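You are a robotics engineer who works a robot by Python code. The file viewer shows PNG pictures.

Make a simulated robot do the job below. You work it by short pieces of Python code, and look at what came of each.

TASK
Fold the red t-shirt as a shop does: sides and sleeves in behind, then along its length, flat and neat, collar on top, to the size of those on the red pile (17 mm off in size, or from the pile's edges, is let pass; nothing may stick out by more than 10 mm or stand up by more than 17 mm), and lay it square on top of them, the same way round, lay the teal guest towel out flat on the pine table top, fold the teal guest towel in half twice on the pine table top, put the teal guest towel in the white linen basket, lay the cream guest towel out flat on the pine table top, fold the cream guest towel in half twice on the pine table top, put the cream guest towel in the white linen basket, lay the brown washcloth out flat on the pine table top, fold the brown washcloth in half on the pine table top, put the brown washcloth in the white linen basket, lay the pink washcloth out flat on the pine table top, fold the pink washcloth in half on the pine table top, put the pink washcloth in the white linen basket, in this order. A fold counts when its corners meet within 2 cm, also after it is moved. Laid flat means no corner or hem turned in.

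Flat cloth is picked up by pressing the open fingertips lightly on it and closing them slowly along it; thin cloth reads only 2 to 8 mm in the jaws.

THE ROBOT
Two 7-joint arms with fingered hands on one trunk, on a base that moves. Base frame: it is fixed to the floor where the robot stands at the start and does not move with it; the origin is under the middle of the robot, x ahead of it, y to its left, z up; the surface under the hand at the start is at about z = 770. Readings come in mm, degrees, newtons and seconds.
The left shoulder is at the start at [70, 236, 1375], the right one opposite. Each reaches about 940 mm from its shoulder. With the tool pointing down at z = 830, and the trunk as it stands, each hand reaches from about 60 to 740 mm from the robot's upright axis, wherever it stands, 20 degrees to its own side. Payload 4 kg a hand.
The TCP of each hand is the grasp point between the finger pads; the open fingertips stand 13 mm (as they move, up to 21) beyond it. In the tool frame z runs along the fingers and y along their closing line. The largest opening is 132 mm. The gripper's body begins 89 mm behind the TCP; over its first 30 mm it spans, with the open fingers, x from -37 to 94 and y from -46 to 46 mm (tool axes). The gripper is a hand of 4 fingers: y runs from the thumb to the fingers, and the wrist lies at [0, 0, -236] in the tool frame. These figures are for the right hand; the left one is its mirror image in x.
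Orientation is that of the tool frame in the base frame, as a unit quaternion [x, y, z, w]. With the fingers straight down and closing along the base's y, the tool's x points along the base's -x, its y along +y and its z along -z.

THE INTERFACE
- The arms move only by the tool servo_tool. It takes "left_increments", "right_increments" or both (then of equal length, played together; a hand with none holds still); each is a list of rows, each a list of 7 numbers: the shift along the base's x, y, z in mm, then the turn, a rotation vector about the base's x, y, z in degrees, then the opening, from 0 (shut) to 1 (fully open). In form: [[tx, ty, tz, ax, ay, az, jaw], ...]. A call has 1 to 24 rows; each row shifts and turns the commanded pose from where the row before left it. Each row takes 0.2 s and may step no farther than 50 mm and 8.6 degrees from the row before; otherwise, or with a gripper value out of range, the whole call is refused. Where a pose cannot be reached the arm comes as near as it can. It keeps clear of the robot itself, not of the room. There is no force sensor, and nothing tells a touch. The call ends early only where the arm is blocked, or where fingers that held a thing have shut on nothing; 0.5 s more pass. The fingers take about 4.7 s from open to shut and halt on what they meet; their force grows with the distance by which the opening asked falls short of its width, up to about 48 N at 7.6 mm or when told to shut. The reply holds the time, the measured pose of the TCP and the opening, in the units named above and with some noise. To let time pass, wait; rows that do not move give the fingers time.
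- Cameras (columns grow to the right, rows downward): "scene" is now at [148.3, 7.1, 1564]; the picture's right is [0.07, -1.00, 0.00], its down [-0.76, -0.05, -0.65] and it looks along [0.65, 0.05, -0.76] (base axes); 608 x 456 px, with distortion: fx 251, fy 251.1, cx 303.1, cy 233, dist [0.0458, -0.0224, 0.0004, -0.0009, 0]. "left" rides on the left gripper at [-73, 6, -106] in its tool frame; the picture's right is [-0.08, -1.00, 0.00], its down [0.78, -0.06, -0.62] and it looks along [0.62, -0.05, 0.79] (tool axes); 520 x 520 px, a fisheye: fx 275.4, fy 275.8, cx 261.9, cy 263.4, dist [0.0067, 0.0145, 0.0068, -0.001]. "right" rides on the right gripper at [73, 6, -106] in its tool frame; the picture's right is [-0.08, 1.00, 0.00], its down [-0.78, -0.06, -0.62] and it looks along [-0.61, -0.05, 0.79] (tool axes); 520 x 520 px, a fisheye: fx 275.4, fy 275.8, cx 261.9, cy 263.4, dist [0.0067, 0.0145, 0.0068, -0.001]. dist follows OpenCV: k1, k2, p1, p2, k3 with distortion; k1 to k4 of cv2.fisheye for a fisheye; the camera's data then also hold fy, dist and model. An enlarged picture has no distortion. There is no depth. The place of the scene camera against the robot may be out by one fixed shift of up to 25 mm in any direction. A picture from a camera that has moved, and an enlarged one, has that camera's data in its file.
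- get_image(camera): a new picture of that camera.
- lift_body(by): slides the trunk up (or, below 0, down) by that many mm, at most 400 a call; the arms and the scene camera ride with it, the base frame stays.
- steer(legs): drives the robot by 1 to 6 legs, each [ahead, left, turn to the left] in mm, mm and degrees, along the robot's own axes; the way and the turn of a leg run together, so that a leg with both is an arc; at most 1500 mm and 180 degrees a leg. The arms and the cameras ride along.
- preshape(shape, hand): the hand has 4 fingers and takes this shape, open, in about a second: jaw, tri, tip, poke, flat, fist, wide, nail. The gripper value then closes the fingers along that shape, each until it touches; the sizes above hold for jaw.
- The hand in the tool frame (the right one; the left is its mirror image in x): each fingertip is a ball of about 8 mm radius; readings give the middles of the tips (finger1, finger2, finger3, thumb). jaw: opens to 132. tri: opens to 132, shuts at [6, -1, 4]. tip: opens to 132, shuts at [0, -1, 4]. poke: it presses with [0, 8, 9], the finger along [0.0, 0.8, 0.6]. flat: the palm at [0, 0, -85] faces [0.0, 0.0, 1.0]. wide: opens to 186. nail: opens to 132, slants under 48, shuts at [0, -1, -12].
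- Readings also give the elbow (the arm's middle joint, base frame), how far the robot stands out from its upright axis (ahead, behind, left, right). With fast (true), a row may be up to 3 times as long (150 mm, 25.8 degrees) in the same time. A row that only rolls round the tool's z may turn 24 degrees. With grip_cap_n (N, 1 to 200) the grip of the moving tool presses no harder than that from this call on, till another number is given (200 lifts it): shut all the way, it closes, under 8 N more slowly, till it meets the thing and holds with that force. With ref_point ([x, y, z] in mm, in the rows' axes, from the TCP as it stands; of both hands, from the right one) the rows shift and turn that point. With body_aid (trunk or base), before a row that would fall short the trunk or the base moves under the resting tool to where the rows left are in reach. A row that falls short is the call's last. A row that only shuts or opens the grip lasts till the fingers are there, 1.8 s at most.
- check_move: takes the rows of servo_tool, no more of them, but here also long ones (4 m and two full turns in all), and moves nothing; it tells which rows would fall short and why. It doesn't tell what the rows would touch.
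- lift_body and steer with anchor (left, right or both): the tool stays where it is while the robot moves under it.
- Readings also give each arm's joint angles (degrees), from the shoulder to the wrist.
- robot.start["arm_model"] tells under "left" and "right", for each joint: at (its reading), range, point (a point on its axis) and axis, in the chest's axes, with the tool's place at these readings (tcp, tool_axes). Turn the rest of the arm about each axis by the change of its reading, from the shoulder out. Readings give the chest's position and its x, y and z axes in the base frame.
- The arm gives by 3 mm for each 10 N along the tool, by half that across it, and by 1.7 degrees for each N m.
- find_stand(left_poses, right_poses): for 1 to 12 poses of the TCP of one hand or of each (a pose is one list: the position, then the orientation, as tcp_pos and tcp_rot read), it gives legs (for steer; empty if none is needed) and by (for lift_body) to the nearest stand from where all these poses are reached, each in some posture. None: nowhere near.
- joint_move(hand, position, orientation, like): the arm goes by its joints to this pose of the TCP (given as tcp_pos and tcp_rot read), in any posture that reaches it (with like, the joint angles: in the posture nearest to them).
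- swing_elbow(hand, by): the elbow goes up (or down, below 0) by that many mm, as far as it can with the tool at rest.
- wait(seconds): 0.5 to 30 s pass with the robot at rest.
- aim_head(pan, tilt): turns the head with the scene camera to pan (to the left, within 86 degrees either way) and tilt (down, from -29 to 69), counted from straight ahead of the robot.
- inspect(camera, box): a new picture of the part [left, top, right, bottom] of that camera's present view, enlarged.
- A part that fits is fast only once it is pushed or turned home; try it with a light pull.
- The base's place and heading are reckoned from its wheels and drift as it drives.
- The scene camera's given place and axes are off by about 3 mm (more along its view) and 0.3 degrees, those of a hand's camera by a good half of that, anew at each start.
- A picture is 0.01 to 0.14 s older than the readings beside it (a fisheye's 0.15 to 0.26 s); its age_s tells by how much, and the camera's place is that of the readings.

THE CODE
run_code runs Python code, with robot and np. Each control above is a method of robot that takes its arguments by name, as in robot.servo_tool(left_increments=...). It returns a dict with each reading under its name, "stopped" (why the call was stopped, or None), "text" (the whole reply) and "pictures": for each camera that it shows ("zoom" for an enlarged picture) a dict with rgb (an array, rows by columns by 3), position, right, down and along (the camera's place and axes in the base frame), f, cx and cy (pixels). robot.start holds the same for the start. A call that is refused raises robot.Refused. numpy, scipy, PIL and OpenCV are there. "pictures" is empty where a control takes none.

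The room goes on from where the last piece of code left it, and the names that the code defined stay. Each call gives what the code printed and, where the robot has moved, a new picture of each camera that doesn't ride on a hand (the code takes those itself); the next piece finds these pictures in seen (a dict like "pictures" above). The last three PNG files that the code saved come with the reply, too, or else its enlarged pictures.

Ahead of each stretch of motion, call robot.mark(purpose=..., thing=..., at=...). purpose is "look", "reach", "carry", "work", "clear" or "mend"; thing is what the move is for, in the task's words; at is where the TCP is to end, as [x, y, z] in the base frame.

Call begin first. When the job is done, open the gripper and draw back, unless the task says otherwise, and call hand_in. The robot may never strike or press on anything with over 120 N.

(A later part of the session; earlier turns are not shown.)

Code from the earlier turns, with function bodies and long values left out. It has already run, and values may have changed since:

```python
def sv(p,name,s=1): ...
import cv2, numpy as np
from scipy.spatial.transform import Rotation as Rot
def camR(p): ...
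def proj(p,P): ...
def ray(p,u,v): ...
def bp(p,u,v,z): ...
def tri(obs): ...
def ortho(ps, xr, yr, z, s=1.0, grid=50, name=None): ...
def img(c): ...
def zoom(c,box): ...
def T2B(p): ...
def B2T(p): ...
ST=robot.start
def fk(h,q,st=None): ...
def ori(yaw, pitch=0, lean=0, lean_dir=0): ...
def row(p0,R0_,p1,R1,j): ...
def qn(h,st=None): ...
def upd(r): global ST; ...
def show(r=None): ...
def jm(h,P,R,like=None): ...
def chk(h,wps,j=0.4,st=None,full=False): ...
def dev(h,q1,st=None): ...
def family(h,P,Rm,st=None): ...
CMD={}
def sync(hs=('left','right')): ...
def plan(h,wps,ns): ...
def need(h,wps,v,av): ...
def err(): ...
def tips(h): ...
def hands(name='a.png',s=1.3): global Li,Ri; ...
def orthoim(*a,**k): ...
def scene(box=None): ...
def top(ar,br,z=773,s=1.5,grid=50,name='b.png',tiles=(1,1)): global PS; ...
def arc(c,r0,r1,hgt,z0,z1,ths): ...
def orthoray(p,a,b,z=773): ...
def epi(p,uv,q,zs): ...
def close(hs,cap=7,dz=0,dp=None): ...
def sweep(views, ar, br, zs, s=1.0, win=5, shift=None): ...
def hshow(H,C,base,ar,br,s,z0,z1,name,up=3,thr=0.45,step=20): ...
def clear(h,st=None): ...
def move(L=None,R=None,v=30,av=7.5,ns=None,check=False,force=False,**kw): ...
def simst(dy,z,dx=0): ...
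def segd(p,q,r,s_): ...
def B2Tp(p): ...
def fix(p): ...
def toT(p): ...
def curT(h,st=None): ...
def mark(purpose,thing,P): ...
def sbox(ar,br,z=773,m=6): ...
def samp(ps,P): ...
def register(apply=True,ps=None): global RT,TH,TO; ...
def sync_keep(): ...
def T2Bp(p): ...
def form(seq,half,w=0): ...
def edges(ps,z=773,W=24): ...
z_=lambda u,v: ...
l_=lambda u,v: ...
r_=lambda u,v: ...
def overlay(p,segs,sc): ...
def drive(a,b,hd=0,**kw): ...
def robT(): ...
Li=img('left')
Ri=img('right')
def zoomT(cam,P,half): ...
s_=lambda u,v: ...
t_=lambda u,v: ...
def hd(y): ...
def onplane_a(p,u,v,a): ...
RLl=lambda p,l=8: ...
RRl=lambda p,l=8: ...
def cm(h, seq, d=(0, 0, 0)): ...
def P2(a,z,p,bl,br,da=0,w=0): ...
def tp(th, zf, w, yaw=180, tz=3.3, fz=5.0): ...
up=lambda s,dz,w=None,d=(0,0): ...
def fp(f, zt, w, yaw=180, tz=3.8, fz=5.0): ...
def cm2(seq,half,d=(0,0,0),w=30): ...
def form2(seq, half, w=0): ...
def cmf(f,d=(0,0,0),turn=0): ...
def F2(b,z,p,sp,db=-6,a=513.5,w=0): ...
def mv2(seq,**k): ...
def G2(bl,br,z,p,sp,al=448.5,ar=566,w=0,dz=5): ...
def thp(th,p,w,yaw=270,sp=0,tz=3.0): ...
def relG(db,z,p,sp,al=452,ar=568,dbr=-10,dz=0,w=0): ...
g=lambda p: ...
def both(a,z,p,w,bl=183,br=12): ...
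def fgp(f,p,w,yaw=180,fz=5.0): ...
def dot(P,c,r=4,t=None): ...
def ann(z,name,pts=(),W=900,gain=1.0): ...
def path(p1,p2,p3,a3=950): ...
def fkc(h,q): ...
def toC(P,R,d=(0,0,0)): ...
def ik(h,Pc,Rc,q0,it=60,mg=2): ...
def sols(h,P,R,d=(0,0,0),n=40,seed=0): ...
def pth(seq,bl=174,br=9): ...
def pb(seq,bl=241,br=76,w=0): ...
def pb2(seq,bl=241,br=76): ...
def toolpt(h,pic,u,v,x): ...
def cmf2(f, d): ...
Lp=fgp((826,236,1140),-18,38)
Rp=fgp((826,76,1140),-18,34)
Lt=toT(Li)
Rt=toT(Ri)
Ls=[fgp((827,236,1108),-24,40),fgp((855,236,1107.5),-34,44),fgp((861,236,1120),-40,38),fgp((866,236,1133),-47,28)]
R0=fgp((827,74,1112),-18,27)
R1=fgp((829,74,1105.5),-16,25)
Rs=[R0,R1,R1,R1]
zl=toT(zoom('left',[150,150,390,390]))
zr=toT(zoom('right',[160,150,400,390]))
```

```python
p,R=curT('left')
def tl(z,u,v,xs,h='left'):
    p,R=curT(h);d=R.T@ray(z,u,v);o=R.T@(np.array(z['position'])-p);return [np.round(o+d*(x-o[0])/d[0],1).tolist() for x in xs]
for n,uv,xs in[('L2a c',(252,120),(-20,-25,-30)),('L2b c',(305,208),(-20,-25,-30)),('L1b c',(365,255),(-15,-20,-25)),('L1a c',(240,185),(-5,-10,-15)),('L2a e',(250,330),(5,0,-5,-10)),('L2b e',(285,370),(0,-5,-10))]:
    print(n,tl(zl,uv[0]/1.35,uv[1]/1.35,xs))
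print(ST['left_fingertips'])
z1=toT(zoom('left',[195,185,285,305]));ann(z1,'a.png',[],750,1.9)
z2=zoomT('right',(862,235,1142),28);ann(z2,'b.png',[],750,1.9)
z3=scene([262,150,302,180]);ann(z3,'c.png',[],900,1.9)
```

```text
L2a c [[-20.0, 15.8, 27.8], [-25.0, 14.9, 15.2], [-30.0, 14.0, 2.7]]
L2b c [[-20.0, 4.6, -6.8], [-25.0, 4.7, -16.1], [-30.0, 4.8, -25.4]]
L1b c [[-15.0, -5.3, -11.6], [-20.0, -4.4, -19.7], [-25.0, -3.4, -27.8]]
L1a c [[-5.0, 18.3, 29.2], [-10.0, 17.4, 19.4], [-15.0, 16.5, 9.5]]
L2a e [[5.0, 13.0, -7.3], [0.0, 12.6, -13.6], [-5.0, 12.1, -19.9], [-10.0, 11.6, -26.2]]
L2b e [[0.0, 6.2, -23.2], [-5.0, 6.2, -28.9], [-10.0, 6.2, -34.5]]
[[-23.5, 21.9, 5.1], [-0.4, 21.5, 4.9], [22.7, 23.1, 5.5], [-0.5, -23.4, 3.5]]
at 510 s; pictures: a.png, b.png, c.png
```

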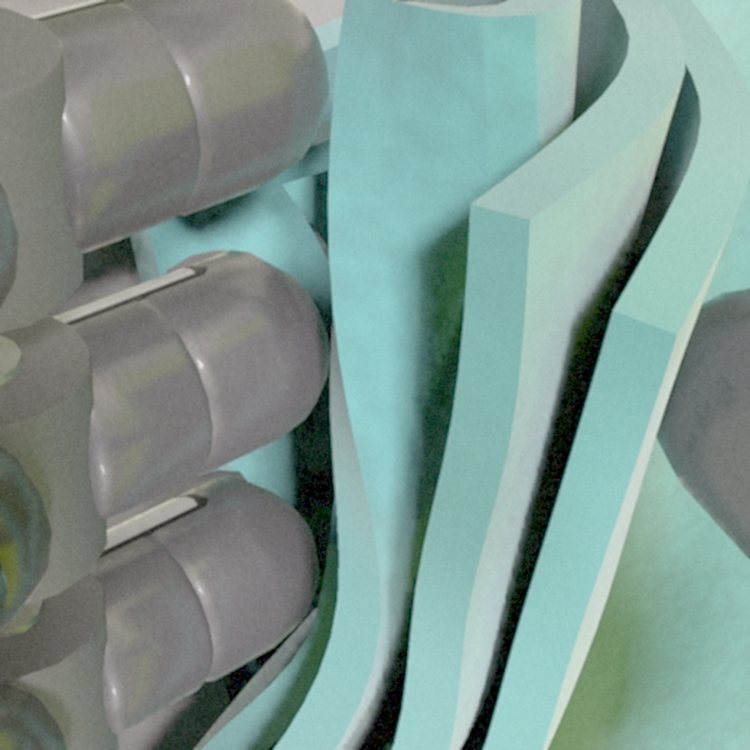

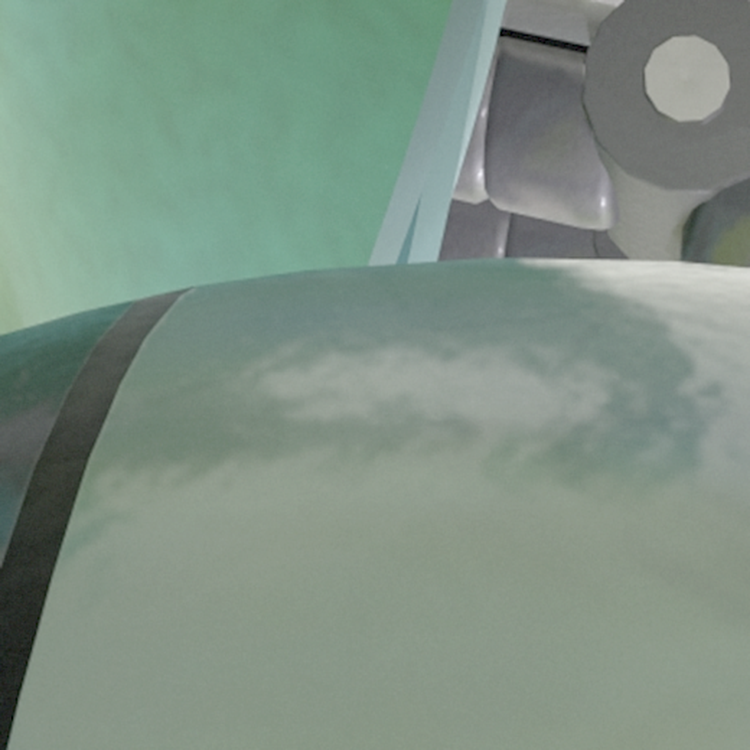

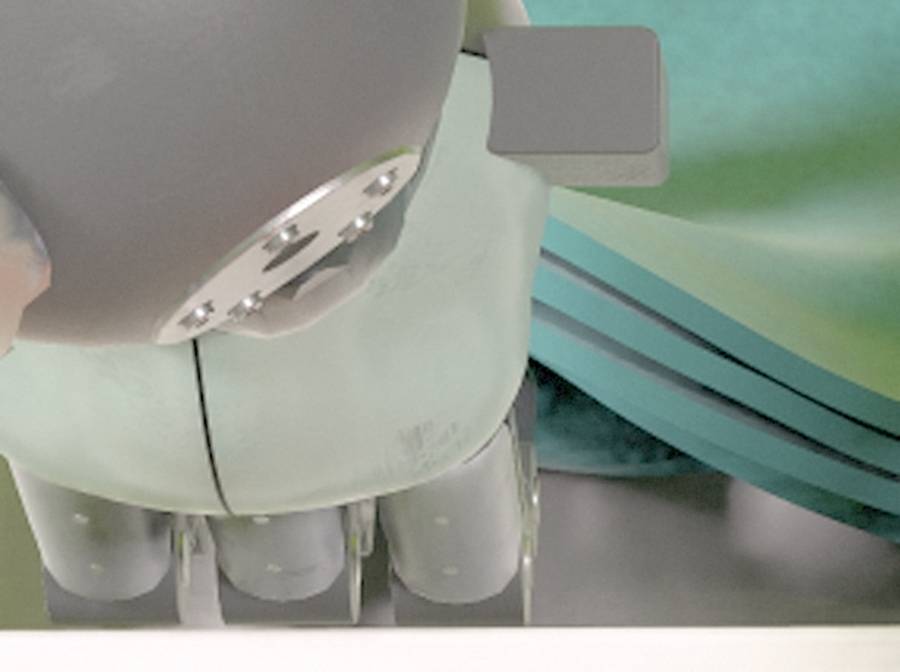

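```python
def toC2(P,R,base):
    # pose in chest axes if the robot stood at base=(a,b,heading[,dz])
    r=robT();Rz=Rot.from_euler('z',r[2]-base[2],degrees=True).as_matrix()
    P2=Rz@(np.array(P,float)-[base[0],base[1],base[3] if len(base)>3 else 0])+[r[0],r[1],0]
    return toC(P2,Rz@R)
def tst(h,seq,base,q=None):
    q=qn(h) if q is None else q;out=[]
    for s in seq:
        Pc,Rc=toC2(s[0],s[1],base);q2,e,p=ik(h,Pc,Rc,q,it=150)
        if e<1: q=q2
        out.append((round(e),np.round(q2).astype(int).tolist()))
    return out
seq=[((850,90,1230),ori(135,0,25,0)),((900,90,1160),ori(90,0,10,0)),((914,70,1122),ori(90,10,5,0)),((914,105,1122),ori(90,14,5,0)),((900,200,1280),ori(90,5,10,0)),((890,285,1340),ori(90,0,10,0)),((890,200,1260),ori(90,10,10,0)),((890,80,1125),ori(90,18,8,0))]
for base in[(54,158,22),(54,190,25)]:
    print(base);[print('  ',o) for o in tst('right',seq,base)]
```

```text
(54, 158, 22)
   (0, [48, 3, 20, 82, -47, -110, -89])
   (0, [60, 11, 9, 47, -24, -99, -59])
   (0, [67, 15, 17, 26, -21, -89, -68])
   (0, [69, 13, 19, 24, -20, -87, -69])
   (0, [77, 4, 7, 34, -22, -101, -54])
   (21, [97, -5, -4, 4, 0, -92, -64])
   (0, [71, 2, 15, 44, -26, -103, -53])
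   (0, [57, 9, 33, 47, -33, -97, -64])
(54, 190, 25)
   (0, [47, 4, 29, 87, -50, -112, -93])
   (0, [56, 15, 16, 54, -28, -102, -60])
   (0, [62, 19, 24, 35, -26, -94, -68])
   (0, [63, 17, 26, 34, -26, -93, -67])
   (0, [71, 8, 14, 46, -26, -108, -54])
   (0, [88, 3, 0, 24, -18, -103, -51])
   (0, [67, 6, 22, 52, -32, -109, -52])
   (0, [55, 13, 40, 51, -38, -101, -65])
at 510 s; pictures: none, as the robot has not moved
```

```python
mark('mend','teal guest towel',(880,95,1200))
Rr=CMD['right']
Ls=[((858,236,1168),ori(180,-47),32),((835,238,1215),ori(180,-45),32),((770,250,1235),ori(180,-45),32),((660,280,1215),ori(178,-45),32),((590,300,1060),ori(170,-25),36)]
Rs=[(Rr[0]+[-2,0,16],Rr[1],27),((848,78,1175),ori(178,-18),27),((855,82,1200),ori(160,0,22,0),32),((862,88,1205),ori(135,0,22,0),40),((868,92,1205),ori(105,4,22,0),44)]
move(L=Ls,R=Rs,v=30)
drive(54,190,25,anchor='right');show()
zb2=scene(sbox((760,1015),(0,320),1130));ann(zb2,'c.png',[],1100,1.4);hands('a.png')
```

```text
left T [ 588.5  299.8 1061.5] err [-1.5 -0.2  1.5] ang 0.2 w 35.9 q [2, -9, 0, 121, -32, -98, -160]
right T [ 867.1   92.2 1205.1] err [-0.9  0.2  0.1] ang 0.2 w 43.7 q [62, -10, -5, 51, -18, -91, -77]
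leg [-4.3 34.4 24.9] stopped None now [ 52.7 186.5  24.8]
t 518.7 stopped None base [63.1, 185.0, 21.8] chest [69.2, 190.0, 1456.3]
left T [ 470.8  537.8 1061.8] y [-0.87, -0.23, -0.43] z [0.41, 0.11, -0.9] w 35.9 q [1.2, -6.9, -3.2, 120.8, -25.6, -97.9, -163.3] elb [  73.3  412.4 1112. ]
right T [ 867.    89.3 1204.4] y [-0.26, 0.96, -0.03] z [0.36, 0.06, -0.93] w 43.7 q [44.5, 8.9, 20.5, 83.2, -17.9, -107.2, -87.1] elb [ 479.6   57.3 1233. ]
at 519 s; pictures: scene, c.png, a.png
```

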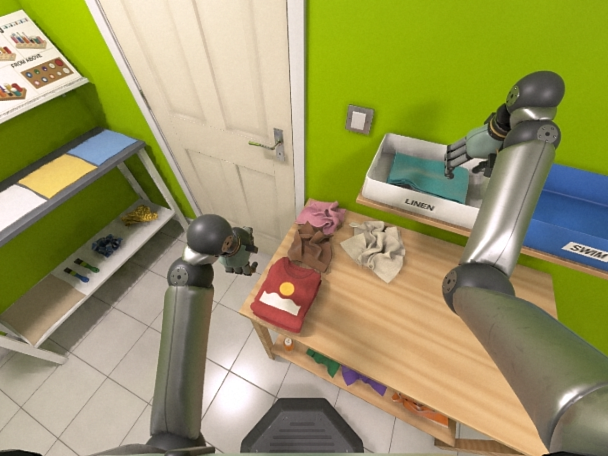

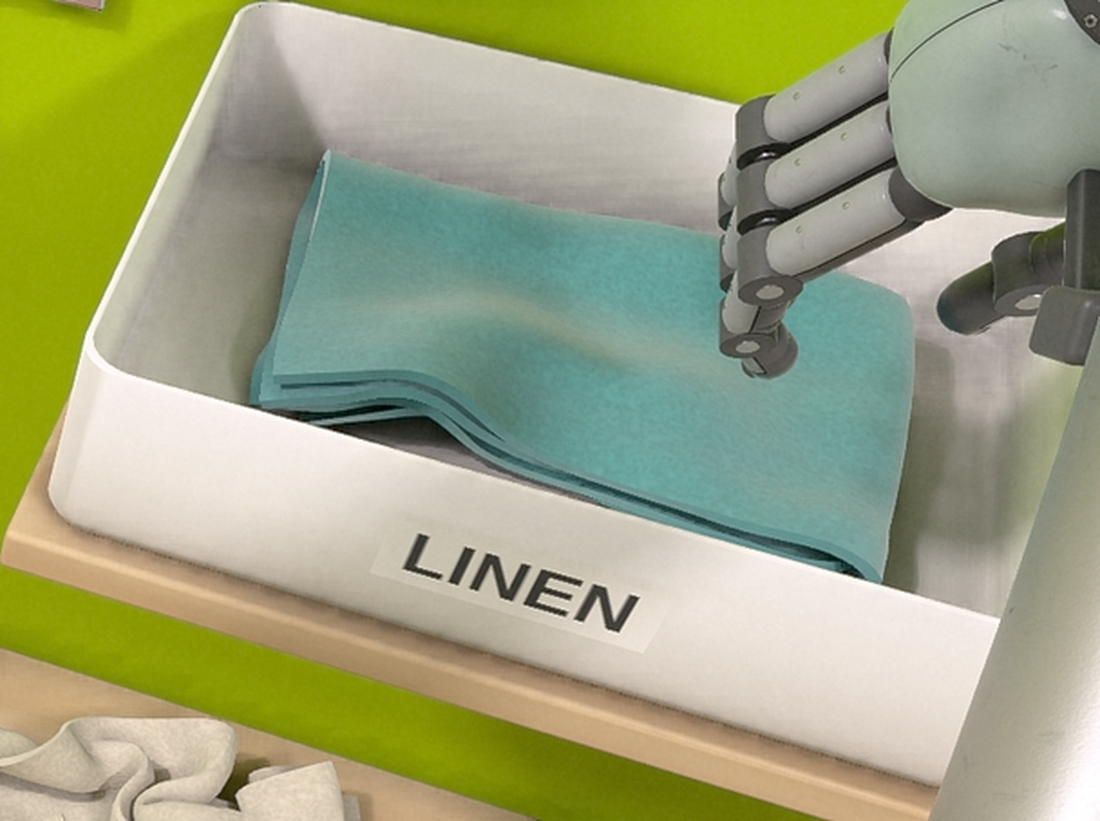

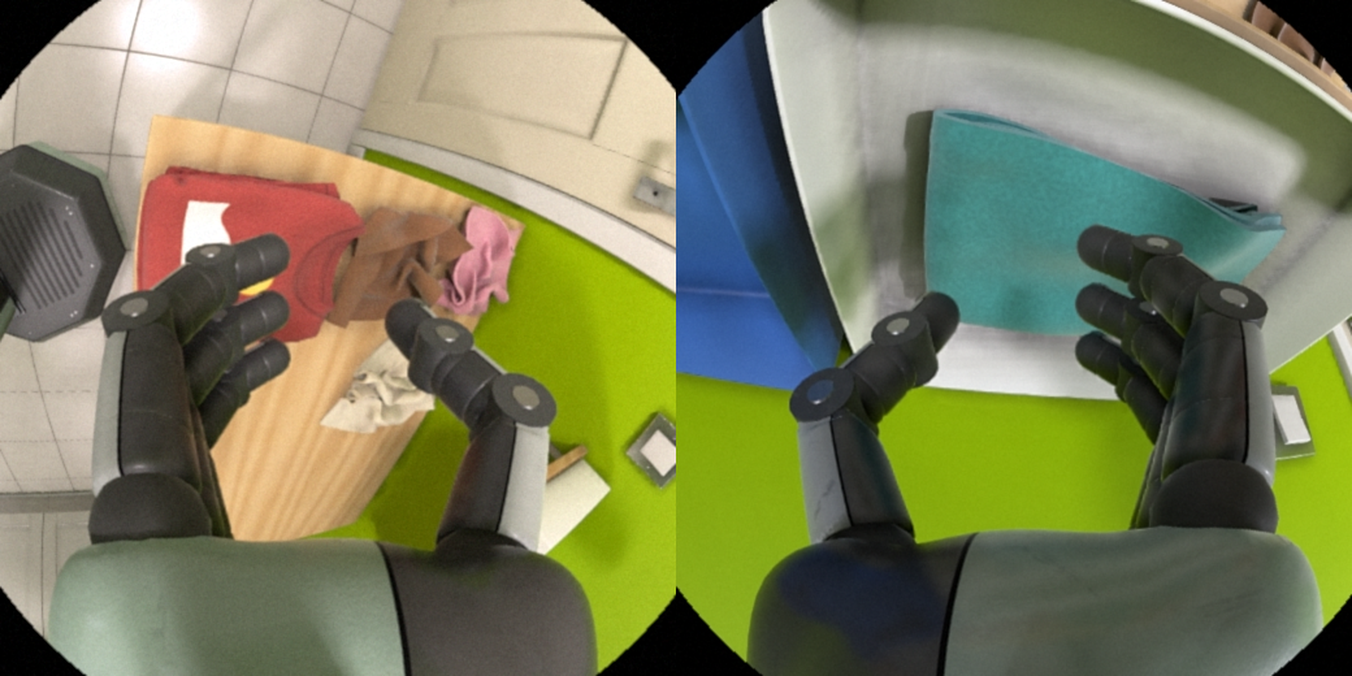

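```python
register(True)
Rt=toT(img('right'));zb2=scene(sbox((760,1015),(0,320),1130))
im1=orthoim(Rt,(750,1030),(-20,330),1116,2.6,grid=50)
sv(im1,'a.png')
z3=scene(sbox((820,900),(150,290),1120,3));ann(z3,'c.png',[],1100,1.7)
zr=zoomT('right',(850,235,1115),36);ann(zr,'b.png',[],750,1.9)
```

```text
edges {'R': 14, 'L': 18, 'F': 62} da,db,mrad,dw [1.6 4.2 2.1 3. ] mad 0.27
at 519 s; pictures: a.png, c.png, b.png
```

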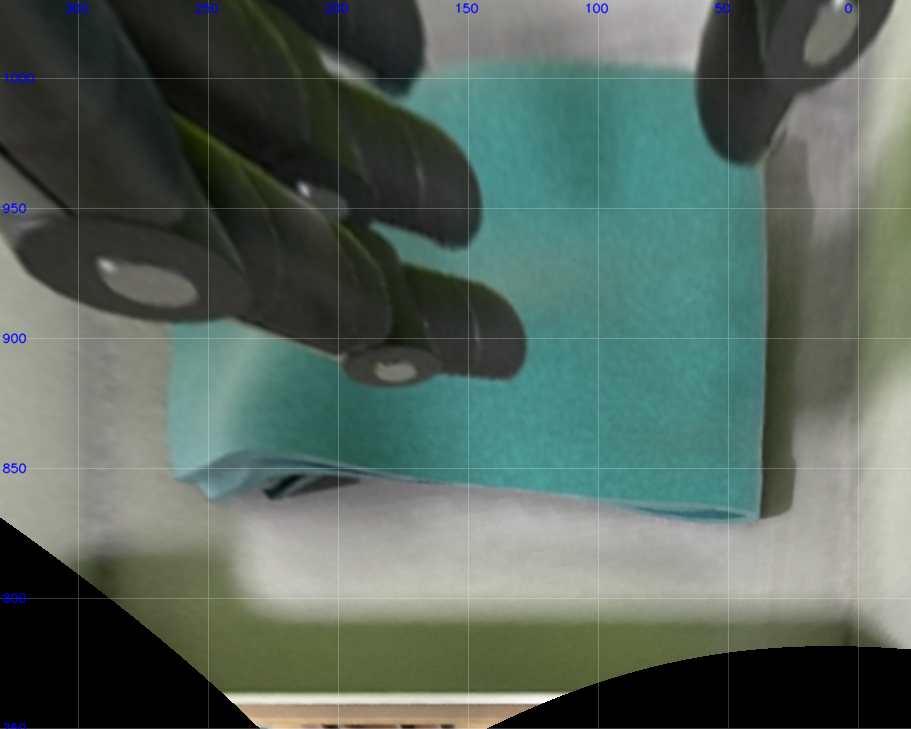

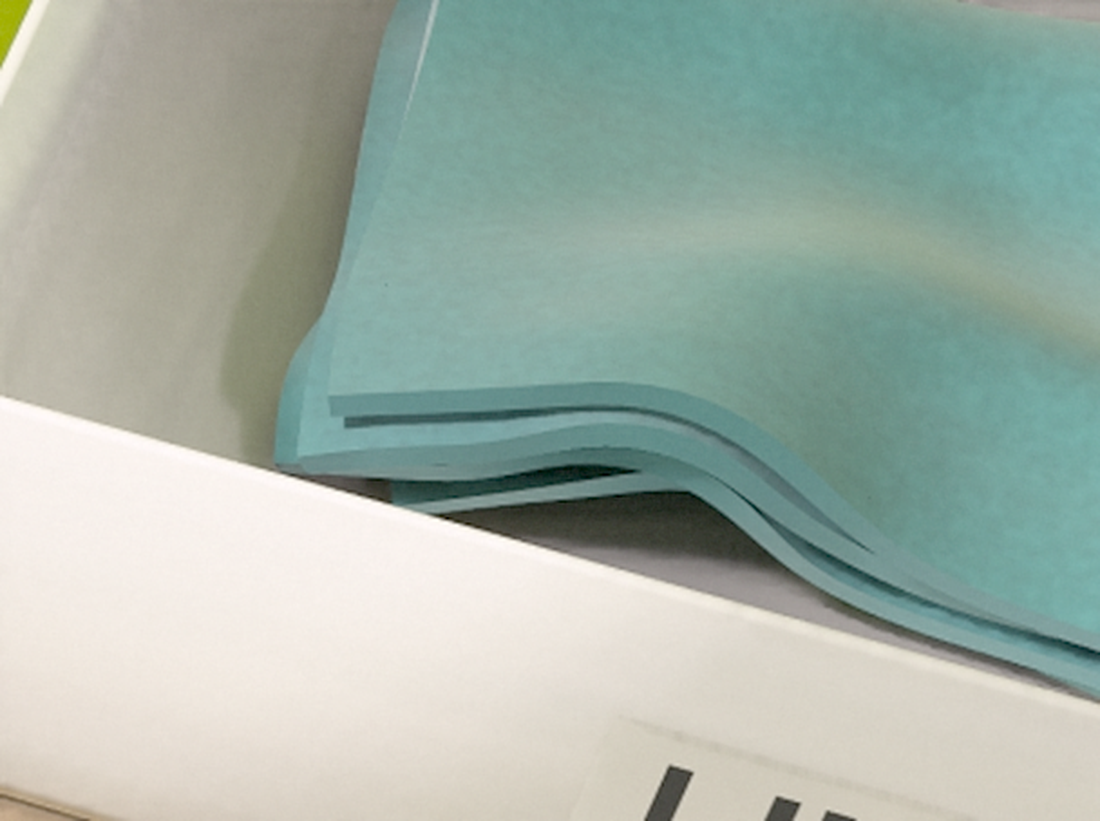

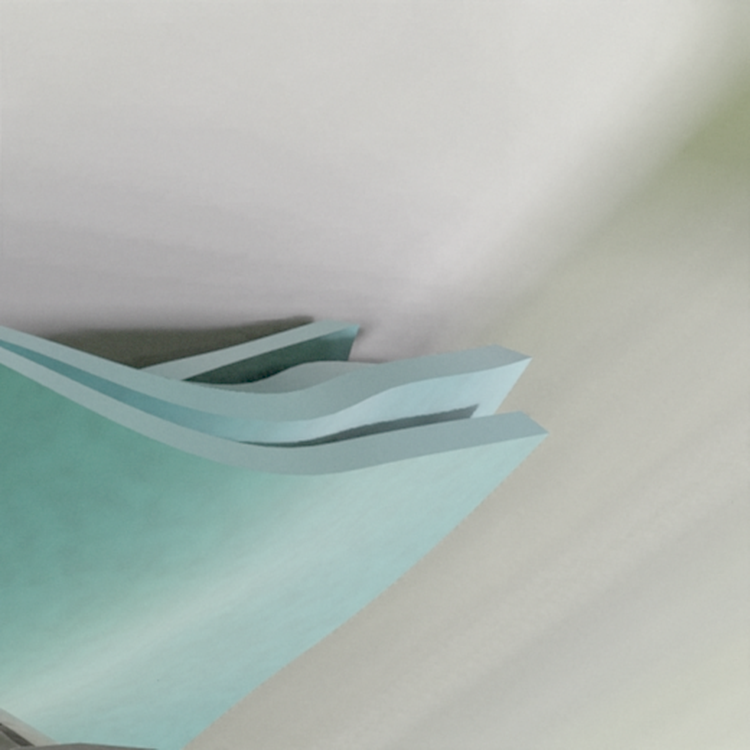

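```python
def fgl(f,yaw,p,w,lean=0,ld=0,fz=5.0):
    R=ori(yaw,p,lean,ld);return (np.array(f,float)-R@np.array([0,8+w/2,fz]),R,w)
def thl(t,yaw,p,w,lean=0,ld=0,tz=3.6):
    R=ori(yaw,p,lean,ld);return (np.array(t,float)-R@np.array([0,-(9+w/2),tz]),R,w)
S_=[fgl((905,92,1160),92,-18,24,8),fgl((908,89,1132),90,-20,22,3),fgl((908,89,1120),90,-20,22,3)]
print(cmf(dict(R=S_+[fgl((908,108,1120),90,-15,36,3),fgl((908,119,1120),90,-8,46,3),fgl((908,119,1120),90,12,46,3)])))
mark('mend','teal guest towel',(908,90,1120))
move(R=S_,ns=[5,2,2]);print(tips('right'));hands('a.png')
```

```text
ok
left T [ 470.1  534.  1061.7] err [-0.2  0.1 -0.1] ang 0.0 w 35.9 q [1, -7, -3, 121, -26, -98, -163]
right T [ 909.5   73.6 1134.3] err [2.1 0.8 3.1] ang 0.4 w 23.3 q [70, 16, -14, 24, -8, -96, -68]
[[ 886.3   89.4 1123.2]
 [ 909.3   89.6 1123.7]
 [ 933.5   89.5 1124. ]
 [ 909.2   53.3 1138.4]]
at 521 s; pictures: scene, a.png
```

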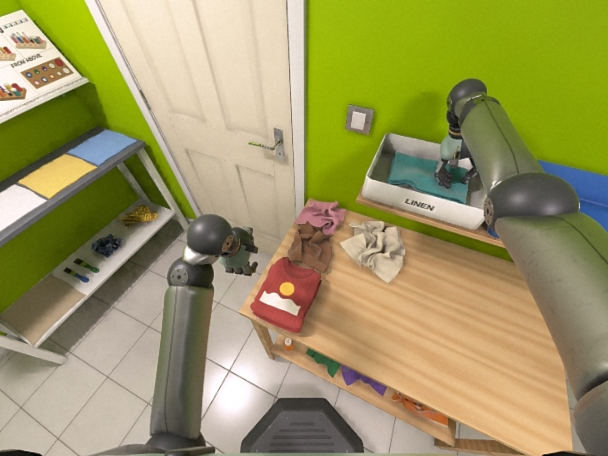

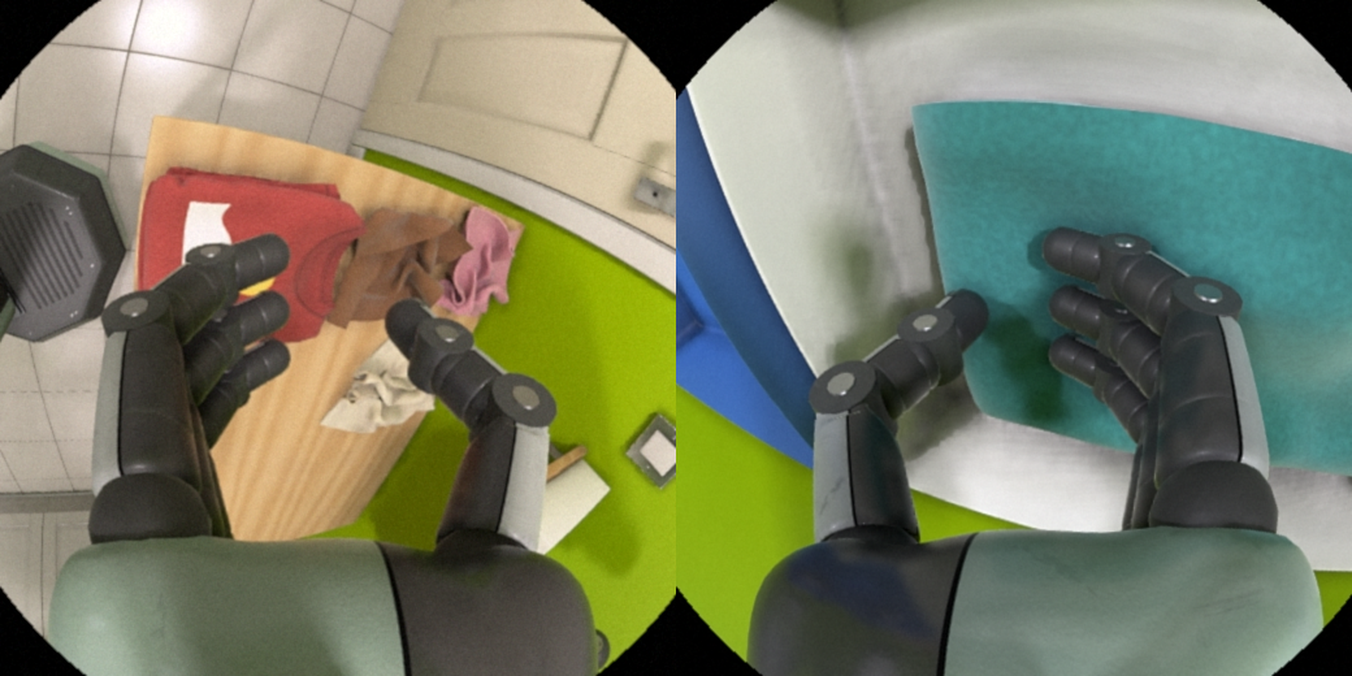

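```python
move(R=[fgl((908,108,1121),90,-15,36,3),fgl((908,119,1121),90,-8,46,3),fgl((908,119,1121),90,11,46,3)],ns=[3,2,4])
print(tips('right'));Rt=toT(img('right'))
sv(np.hstack([Rt['rgb'],cv2.resize(scene(sbox((760,1015),(0,320),1130))['rgb'],(700,520))]),'a.png',1.15)
sv(orthoim(Rt,(800,1020),(0,220),1112,3,grid=20),'b.png')
```

```text
left T [ 470.   533.5 1062.1] err [-0.4 -0.4  0.3] ang 0.0 w 35.9 q [1, -7, -3, 121, -26, -98, -163]
right T [ 908.9   86.6 1123.8] err [ 0.9 -1.   3.8] ang 0.3 w 47.4 q [62, 16, 23, 37, -16, -96, -75]
[[ 885.4  122.2 1123.8]
 [ 909.   120.8 1124.8]
 [ 931.6  119.8 1125.1]
 [ 909.5   55.9 1114.9]]
at 523 s; pictures: scene, a.png, b.png
```

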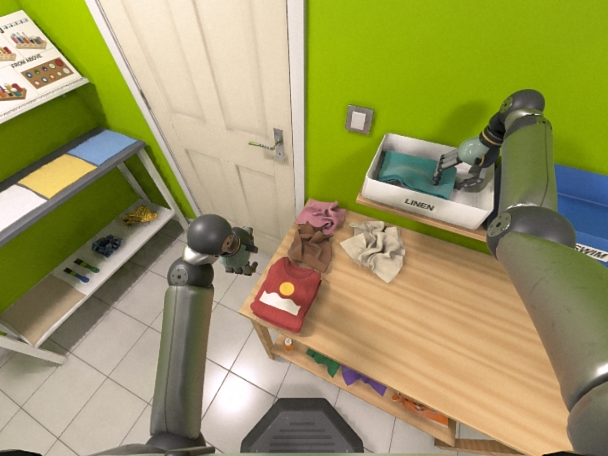

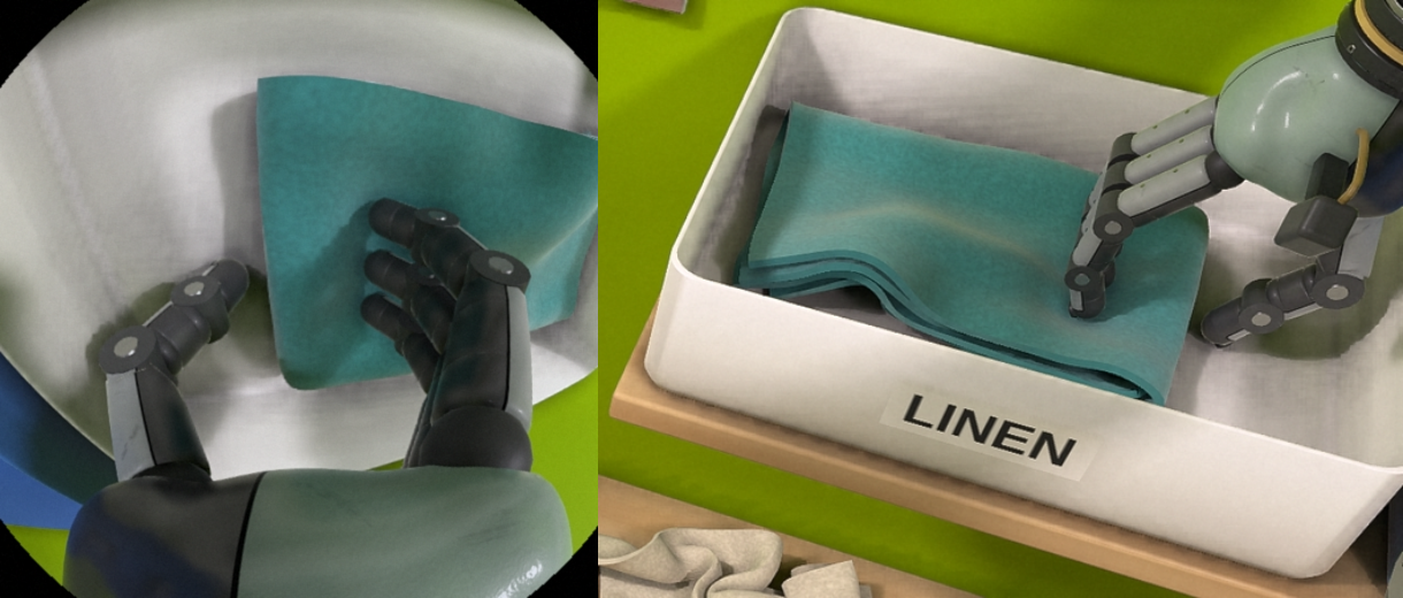

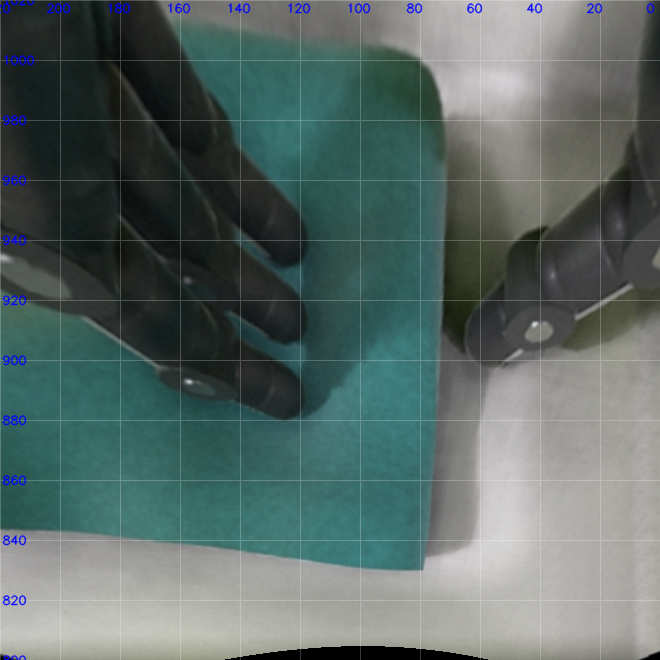

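```python
move(R=[fgl((908,119,1121.5),90,14,44,3)],ns=[1]);print(tips('right'))
close(['right'],dz=3)
t=np.array(ST['right_fingertips']);print('gap',t[1,1]-t[3,1]-16,tips('right'))
Rt=toT(img('right'));z3=scene(sbox((820,1000),(20,190),1120));
sv(np.hstack([zoom('right',[130,50,430,350])['rgb'],cv2.resize(z3['rgb'],(int(520*z3['rgb'].shape[1]/z3['rgb'].shape[0]),520))]),'a.png',1.25)
```

```text
left T [ 470.4  532.9 1062. ] err [ 0.1 -1.   0.2] ang 0.0 w 35.9 q [1, -7, -3, 121, -26, -98, -163]
right T [ 909.4   87.1 1123.3] err [ 1.3 -1.6  4.2] ang 0.3 w 41.8 q [62, 16, 26, 37, -17, -96, -76]
[[ 886.2  117.8 1124.8]
 [ 909.4  116.3 1125.3]
 [ 932.7  116.7 1126.2]
 [ 910.2   61.  1113.4]]
left T [ 470.4  533.4 1061.8] err [ 0.  -0.5  0. ] ang 0.0 w 35.9 q [1, -7, -3, 121, -26, -98, -163]
right T [ 909.3   88.6 1124.4] err [ 1.2 -0.1  2.3] ang 0.3 w 22.2 q [62, 16, 27, 37, -17, -96, -76]
right w 17.8 [[23.0, 18.3, 4.5], [1.0, 18.3, 5.3], [-23.8, 16.0, 4.7], [0.4, -11.1, 0.8]]
gap 13.399999999999999 [[ 886.4  107.5 1123.5]
 [ 908.4  107.7 1124. ]
 [ 933.1  105.3 1125.4]
 [ 909.1   78.1 1121.2]]
at 528 s; pictures: scene, a.png
```

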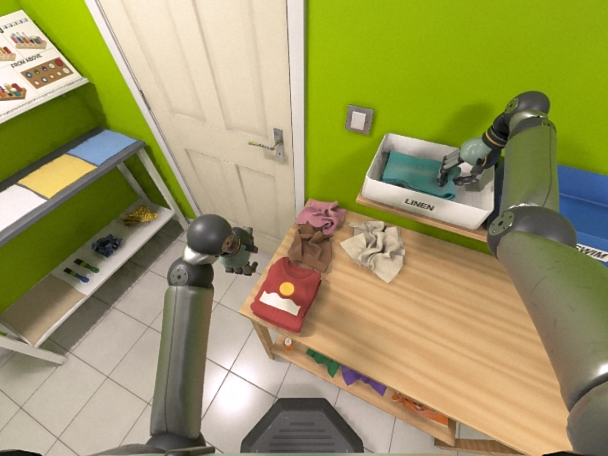

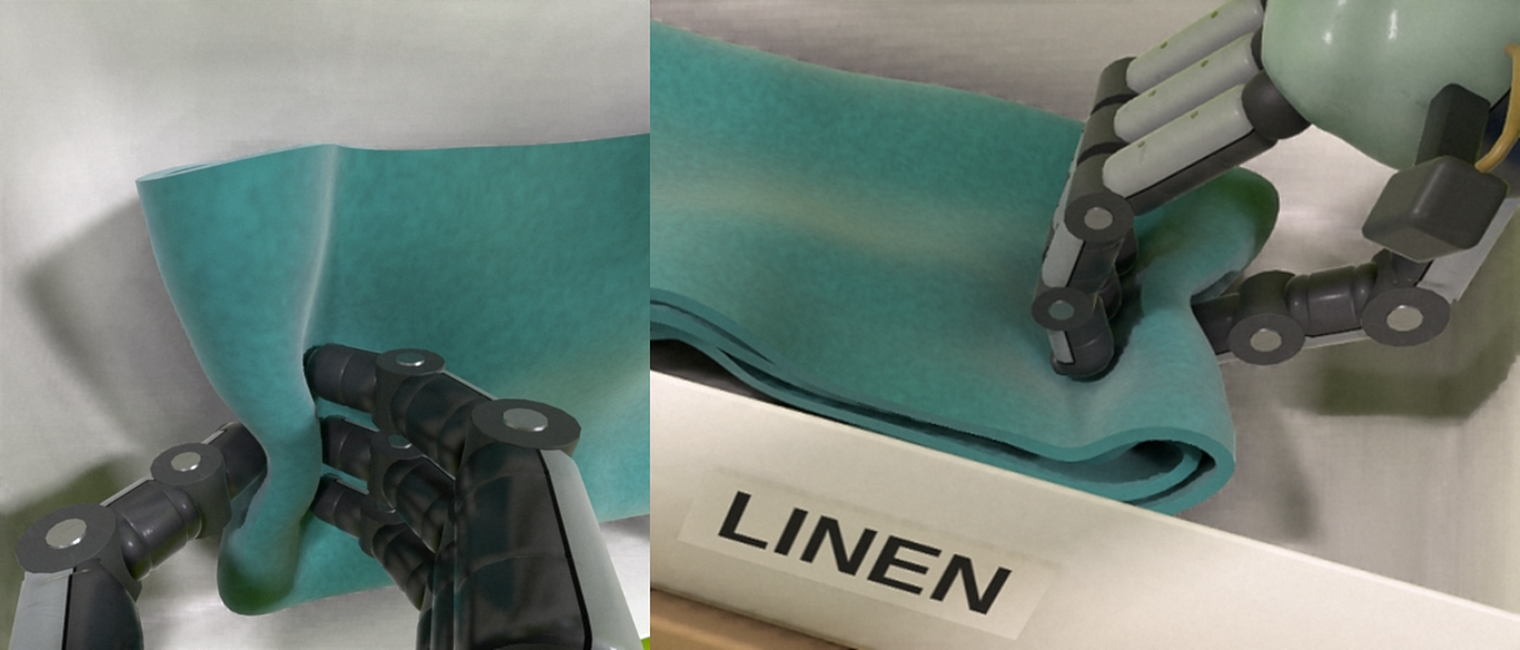

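```python
mark('mend','teal guest towel',(895,235,1335))
S_=[((908,98,1160),ori(90,12,4,0),0),((905,130,1225),ori(90,8,7,0),0),((900,185,1290),ori(90,4,10,0),0),((893,235,1335),ori(90,0,12,0),0)]
move(R=S_,v=20);upd(robot.wait(seconds=0.8))
z3=scene(sbox((780,1000),(120,340),1230,25));ann(z3,'c.png',[],900,1.4);hands('a.png')
```

```text
left T [ 470.5  533.8 1061.8] err [ 0.2 -0.1  0. ] ang 0.0 w 35.9 q [1, -7, -3, 121, -26, -98, -163]
right T [ 893.6  235.8 1334.1] err [ 0.6  0.8 -0.9] ang 0.2 w 15.5 q [77, 5, 2, 44, -13, -110, -59]
at 534 s; pictures: scene, c.png, a.png
```

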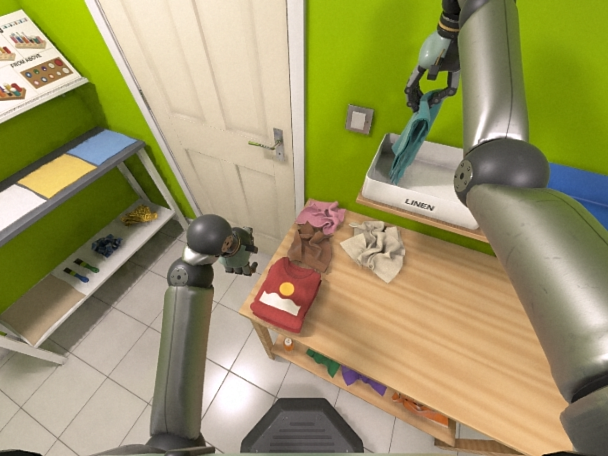

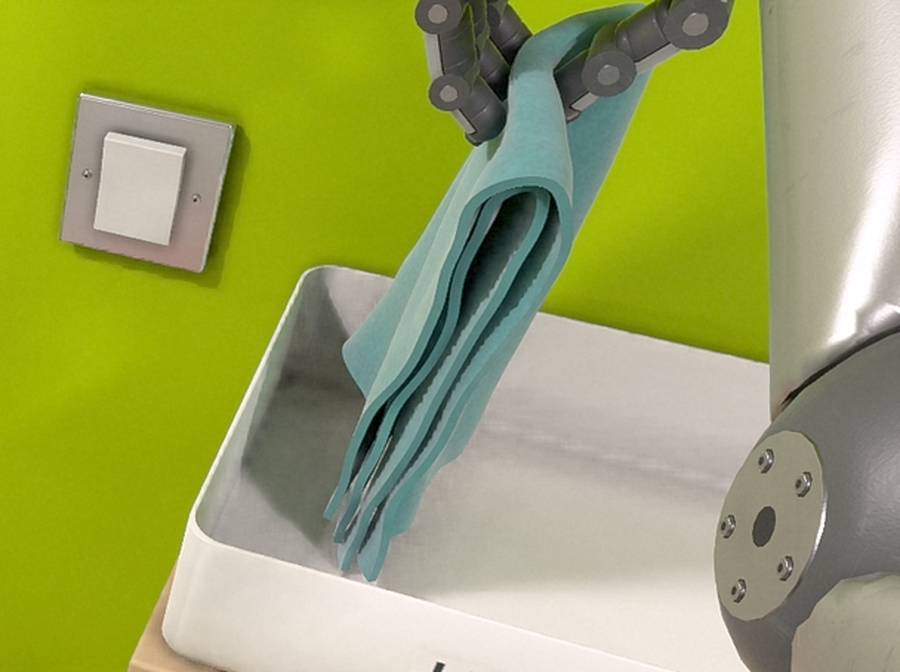

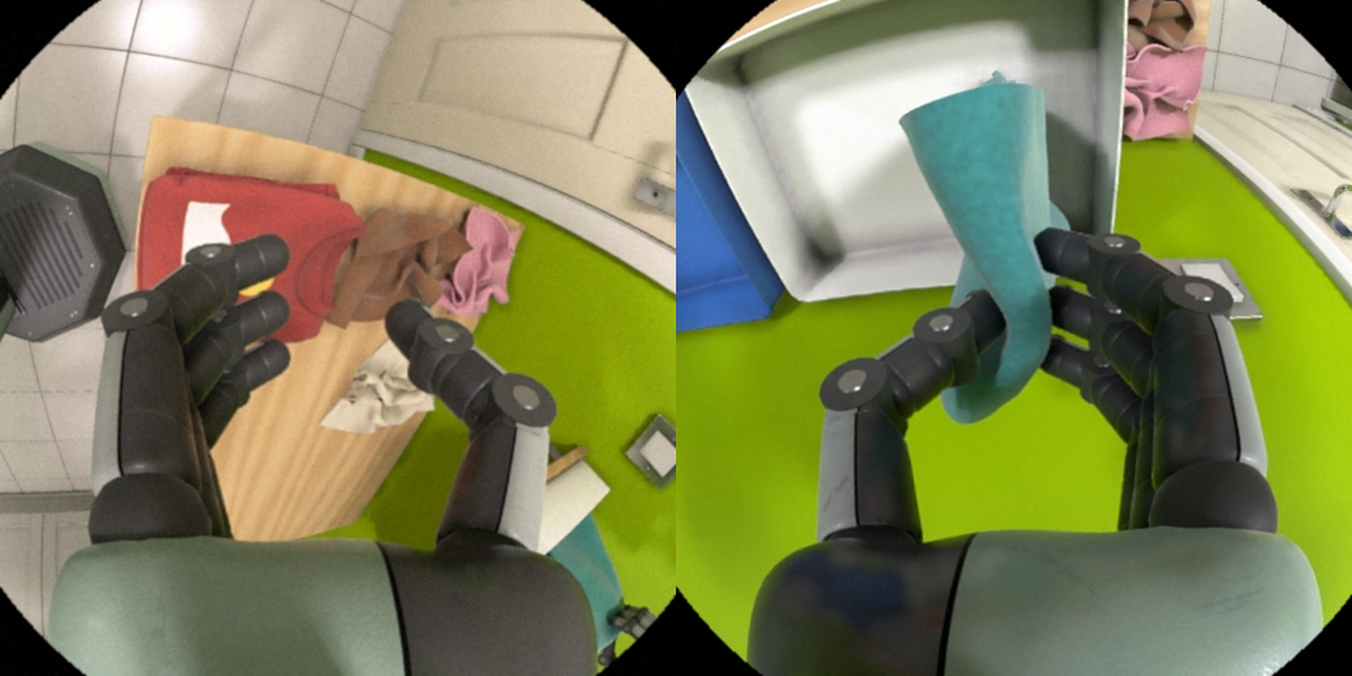

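```python
zc=zoomT('scene',(0,0,0),1) if False else None
sc=scene();uv=proj(sc,np.array([840,250,1130]));zc=scene([uv[0]-22,uv[1]-40,uv[0]+22,uv[1]+14]);Sc=ann(zc,'c.png',[],700,1.4)
zr=toT(zoom('right',[220,35,290,85]));Sr=ann(zr,'b.png',[],700,1.4)
zl=toT(zoom('left',[400,370,500,510]));Sl=ann(zl,'a.png',[],600,1.3)
print(Sc,Sr,Sl)
```

```text
1.1513157894736843 1.3461538461538463 1.1538461538461537
at 534 s; pictures: c.png, b.png, a.png
```

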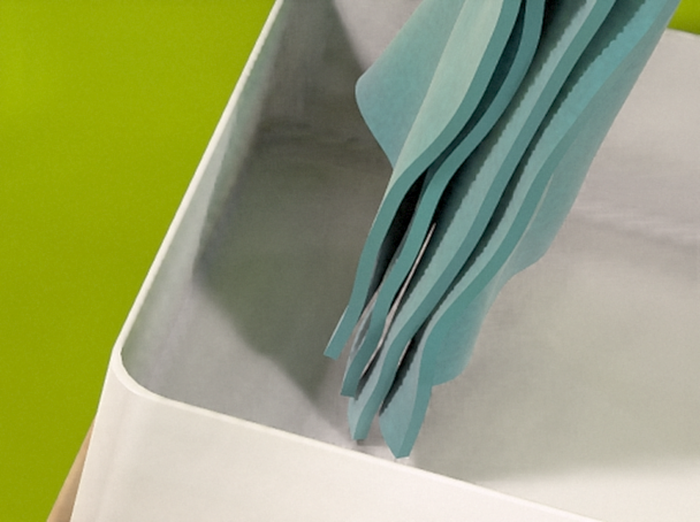

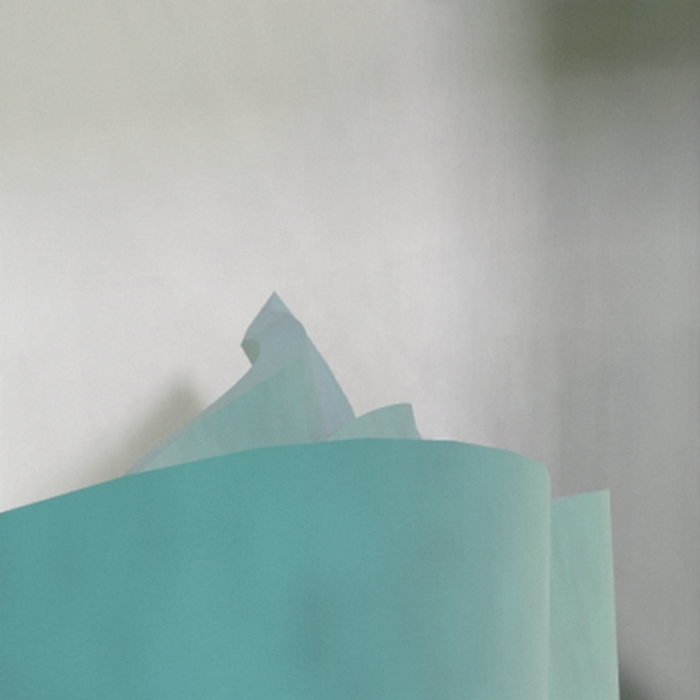

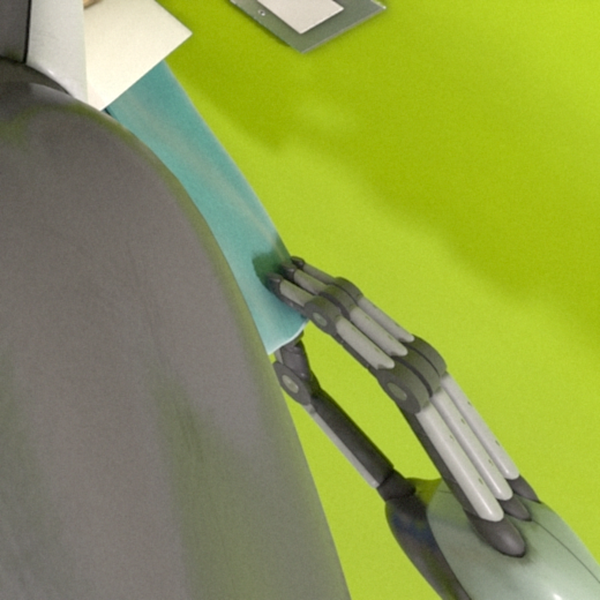

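```python
print('L1a',tri([(zc,404/Sc,459/Sc),(zr,274/Sr,292/Sr)]))
print('L2a',tri([(zc,358/Sc,441/Sc),(zr,411/Sr,403/Sr)]))
print('L1b',tri([(zc,325/Sc,354/Sc),(zr,609/Sr,489/Sr)]))
print('L2b',[bp(zc,343/Sc,396/Sc,z).round() for z in(1115,1125,1135)])
print('far b',[bp(zc,356/Sc,88/Sc,z).round() for z in(1120,1135,1150)])
print('far a',[bp(zc,540/Sc,262/Sc,z).round() for z in(1110,1120,1135)],[bp(zc,465/Sc,372/Sc,z).round() for z in(1110,1120)])
```

```text
L1a (array([ 834.7,  228.4, 1115.7]), array([0.2, 0.2]))
L2a (array([ 845.7,  242.8, 1108.8]), array([0.6, 0.6]))
L1b (array([ 850.5,  262. , 1133.7]), array([0.3, 0.3]))
L2b [array([ 857.,  252., 1115.]), array([ 844.,  252., 1125.]), array([ 831.,  252., 1135.])]
far b [array([1018.,  285., 1120.]), array([ 994.,  284., 1135.]), array([ 970.,  283., 1150.])]
far a [array([ 960.,  207., 1110.]), array([ 945.,  208., 1120.]), array([ 923.,  209., 1135.])] [array([ 892.,  219., 1110.]), array([ 878.,  220., 1120.])]
at 534 s; pictures: none, as the robot has not moved
```

```python
S1=[((878,255,1385),ori(90,5,16,0),0),((868,300,1408),ori(90,12,18,0),0),((866,362,1405),ori(90,18,18,0),0),((866,366,1345),ori(90,16,16,0),0)]
S2=[((870,300,1325),ori(90,14,14,0),0),((878,230,1297),ori(90,18,12,0),0),((886,160,1255),ori(90,22,10,0),0),((893,108,1205),ori(90,20,7,0),0),((897,80,1160),ori(90,14,5,0),0),((898,74,1128),ori(90,10,4,0),0)]
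print(cmf(dict(R=S1+S2)))
for o in tst('right',S1+S2,robT()): print(o)
```

```text
ok
(0, [77, 4, 0, 53, 0, -113, -70])
(0, [77, -1, 3, 55, 2, -111, -70])
(0, [79, -5, 6, 49, 4, -105, -69])
(0, [74, -6, 5, 49, 4, -102, -69])
(0, [70, -1, 7, 57, 2, -108, -72])
(0, [65, 2, 17, 62, 0, -110, -79])
(0, [62, 5, 27, 63, -2, -110, -86])
(0, [60, 10, 30, 57, -3, -108, -89])
(0, [58, 13, 26, 51, -4, -104, -88])
(0, [57, 15, 22, 47, -4, -100, -86])
at 534 s; pictures: scene
```

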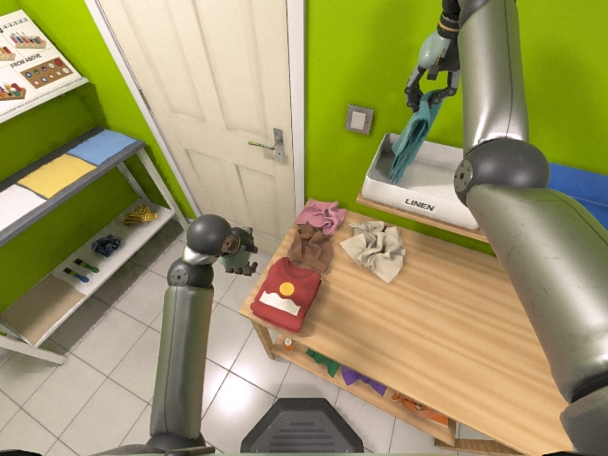

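```python
mark('carry','teal guest towel',(898,74,1128))
move(R=S1+S2[:3],v=[22,22,22,18,18,18,18])
z3=scene(sbox((760,1015),(0,380),1170,30));ann(z3,'c.png',[],1000,1.3)
```

```text
left T [ 470.8  533.4 1061.8] err [ 0.4 -0.5  0. ] ang 0.0 w 35.9 q [1, -7, -3, 121, -26, -98, -163]
right T [ 886.9  161.3 1254.5] err [ 0.9  1.3 -0.5] ang 0.2 w 11.8 q [63, 4, 34, 63, -18, -111, -74]
at 542 s; pictures: scene, c.png
```

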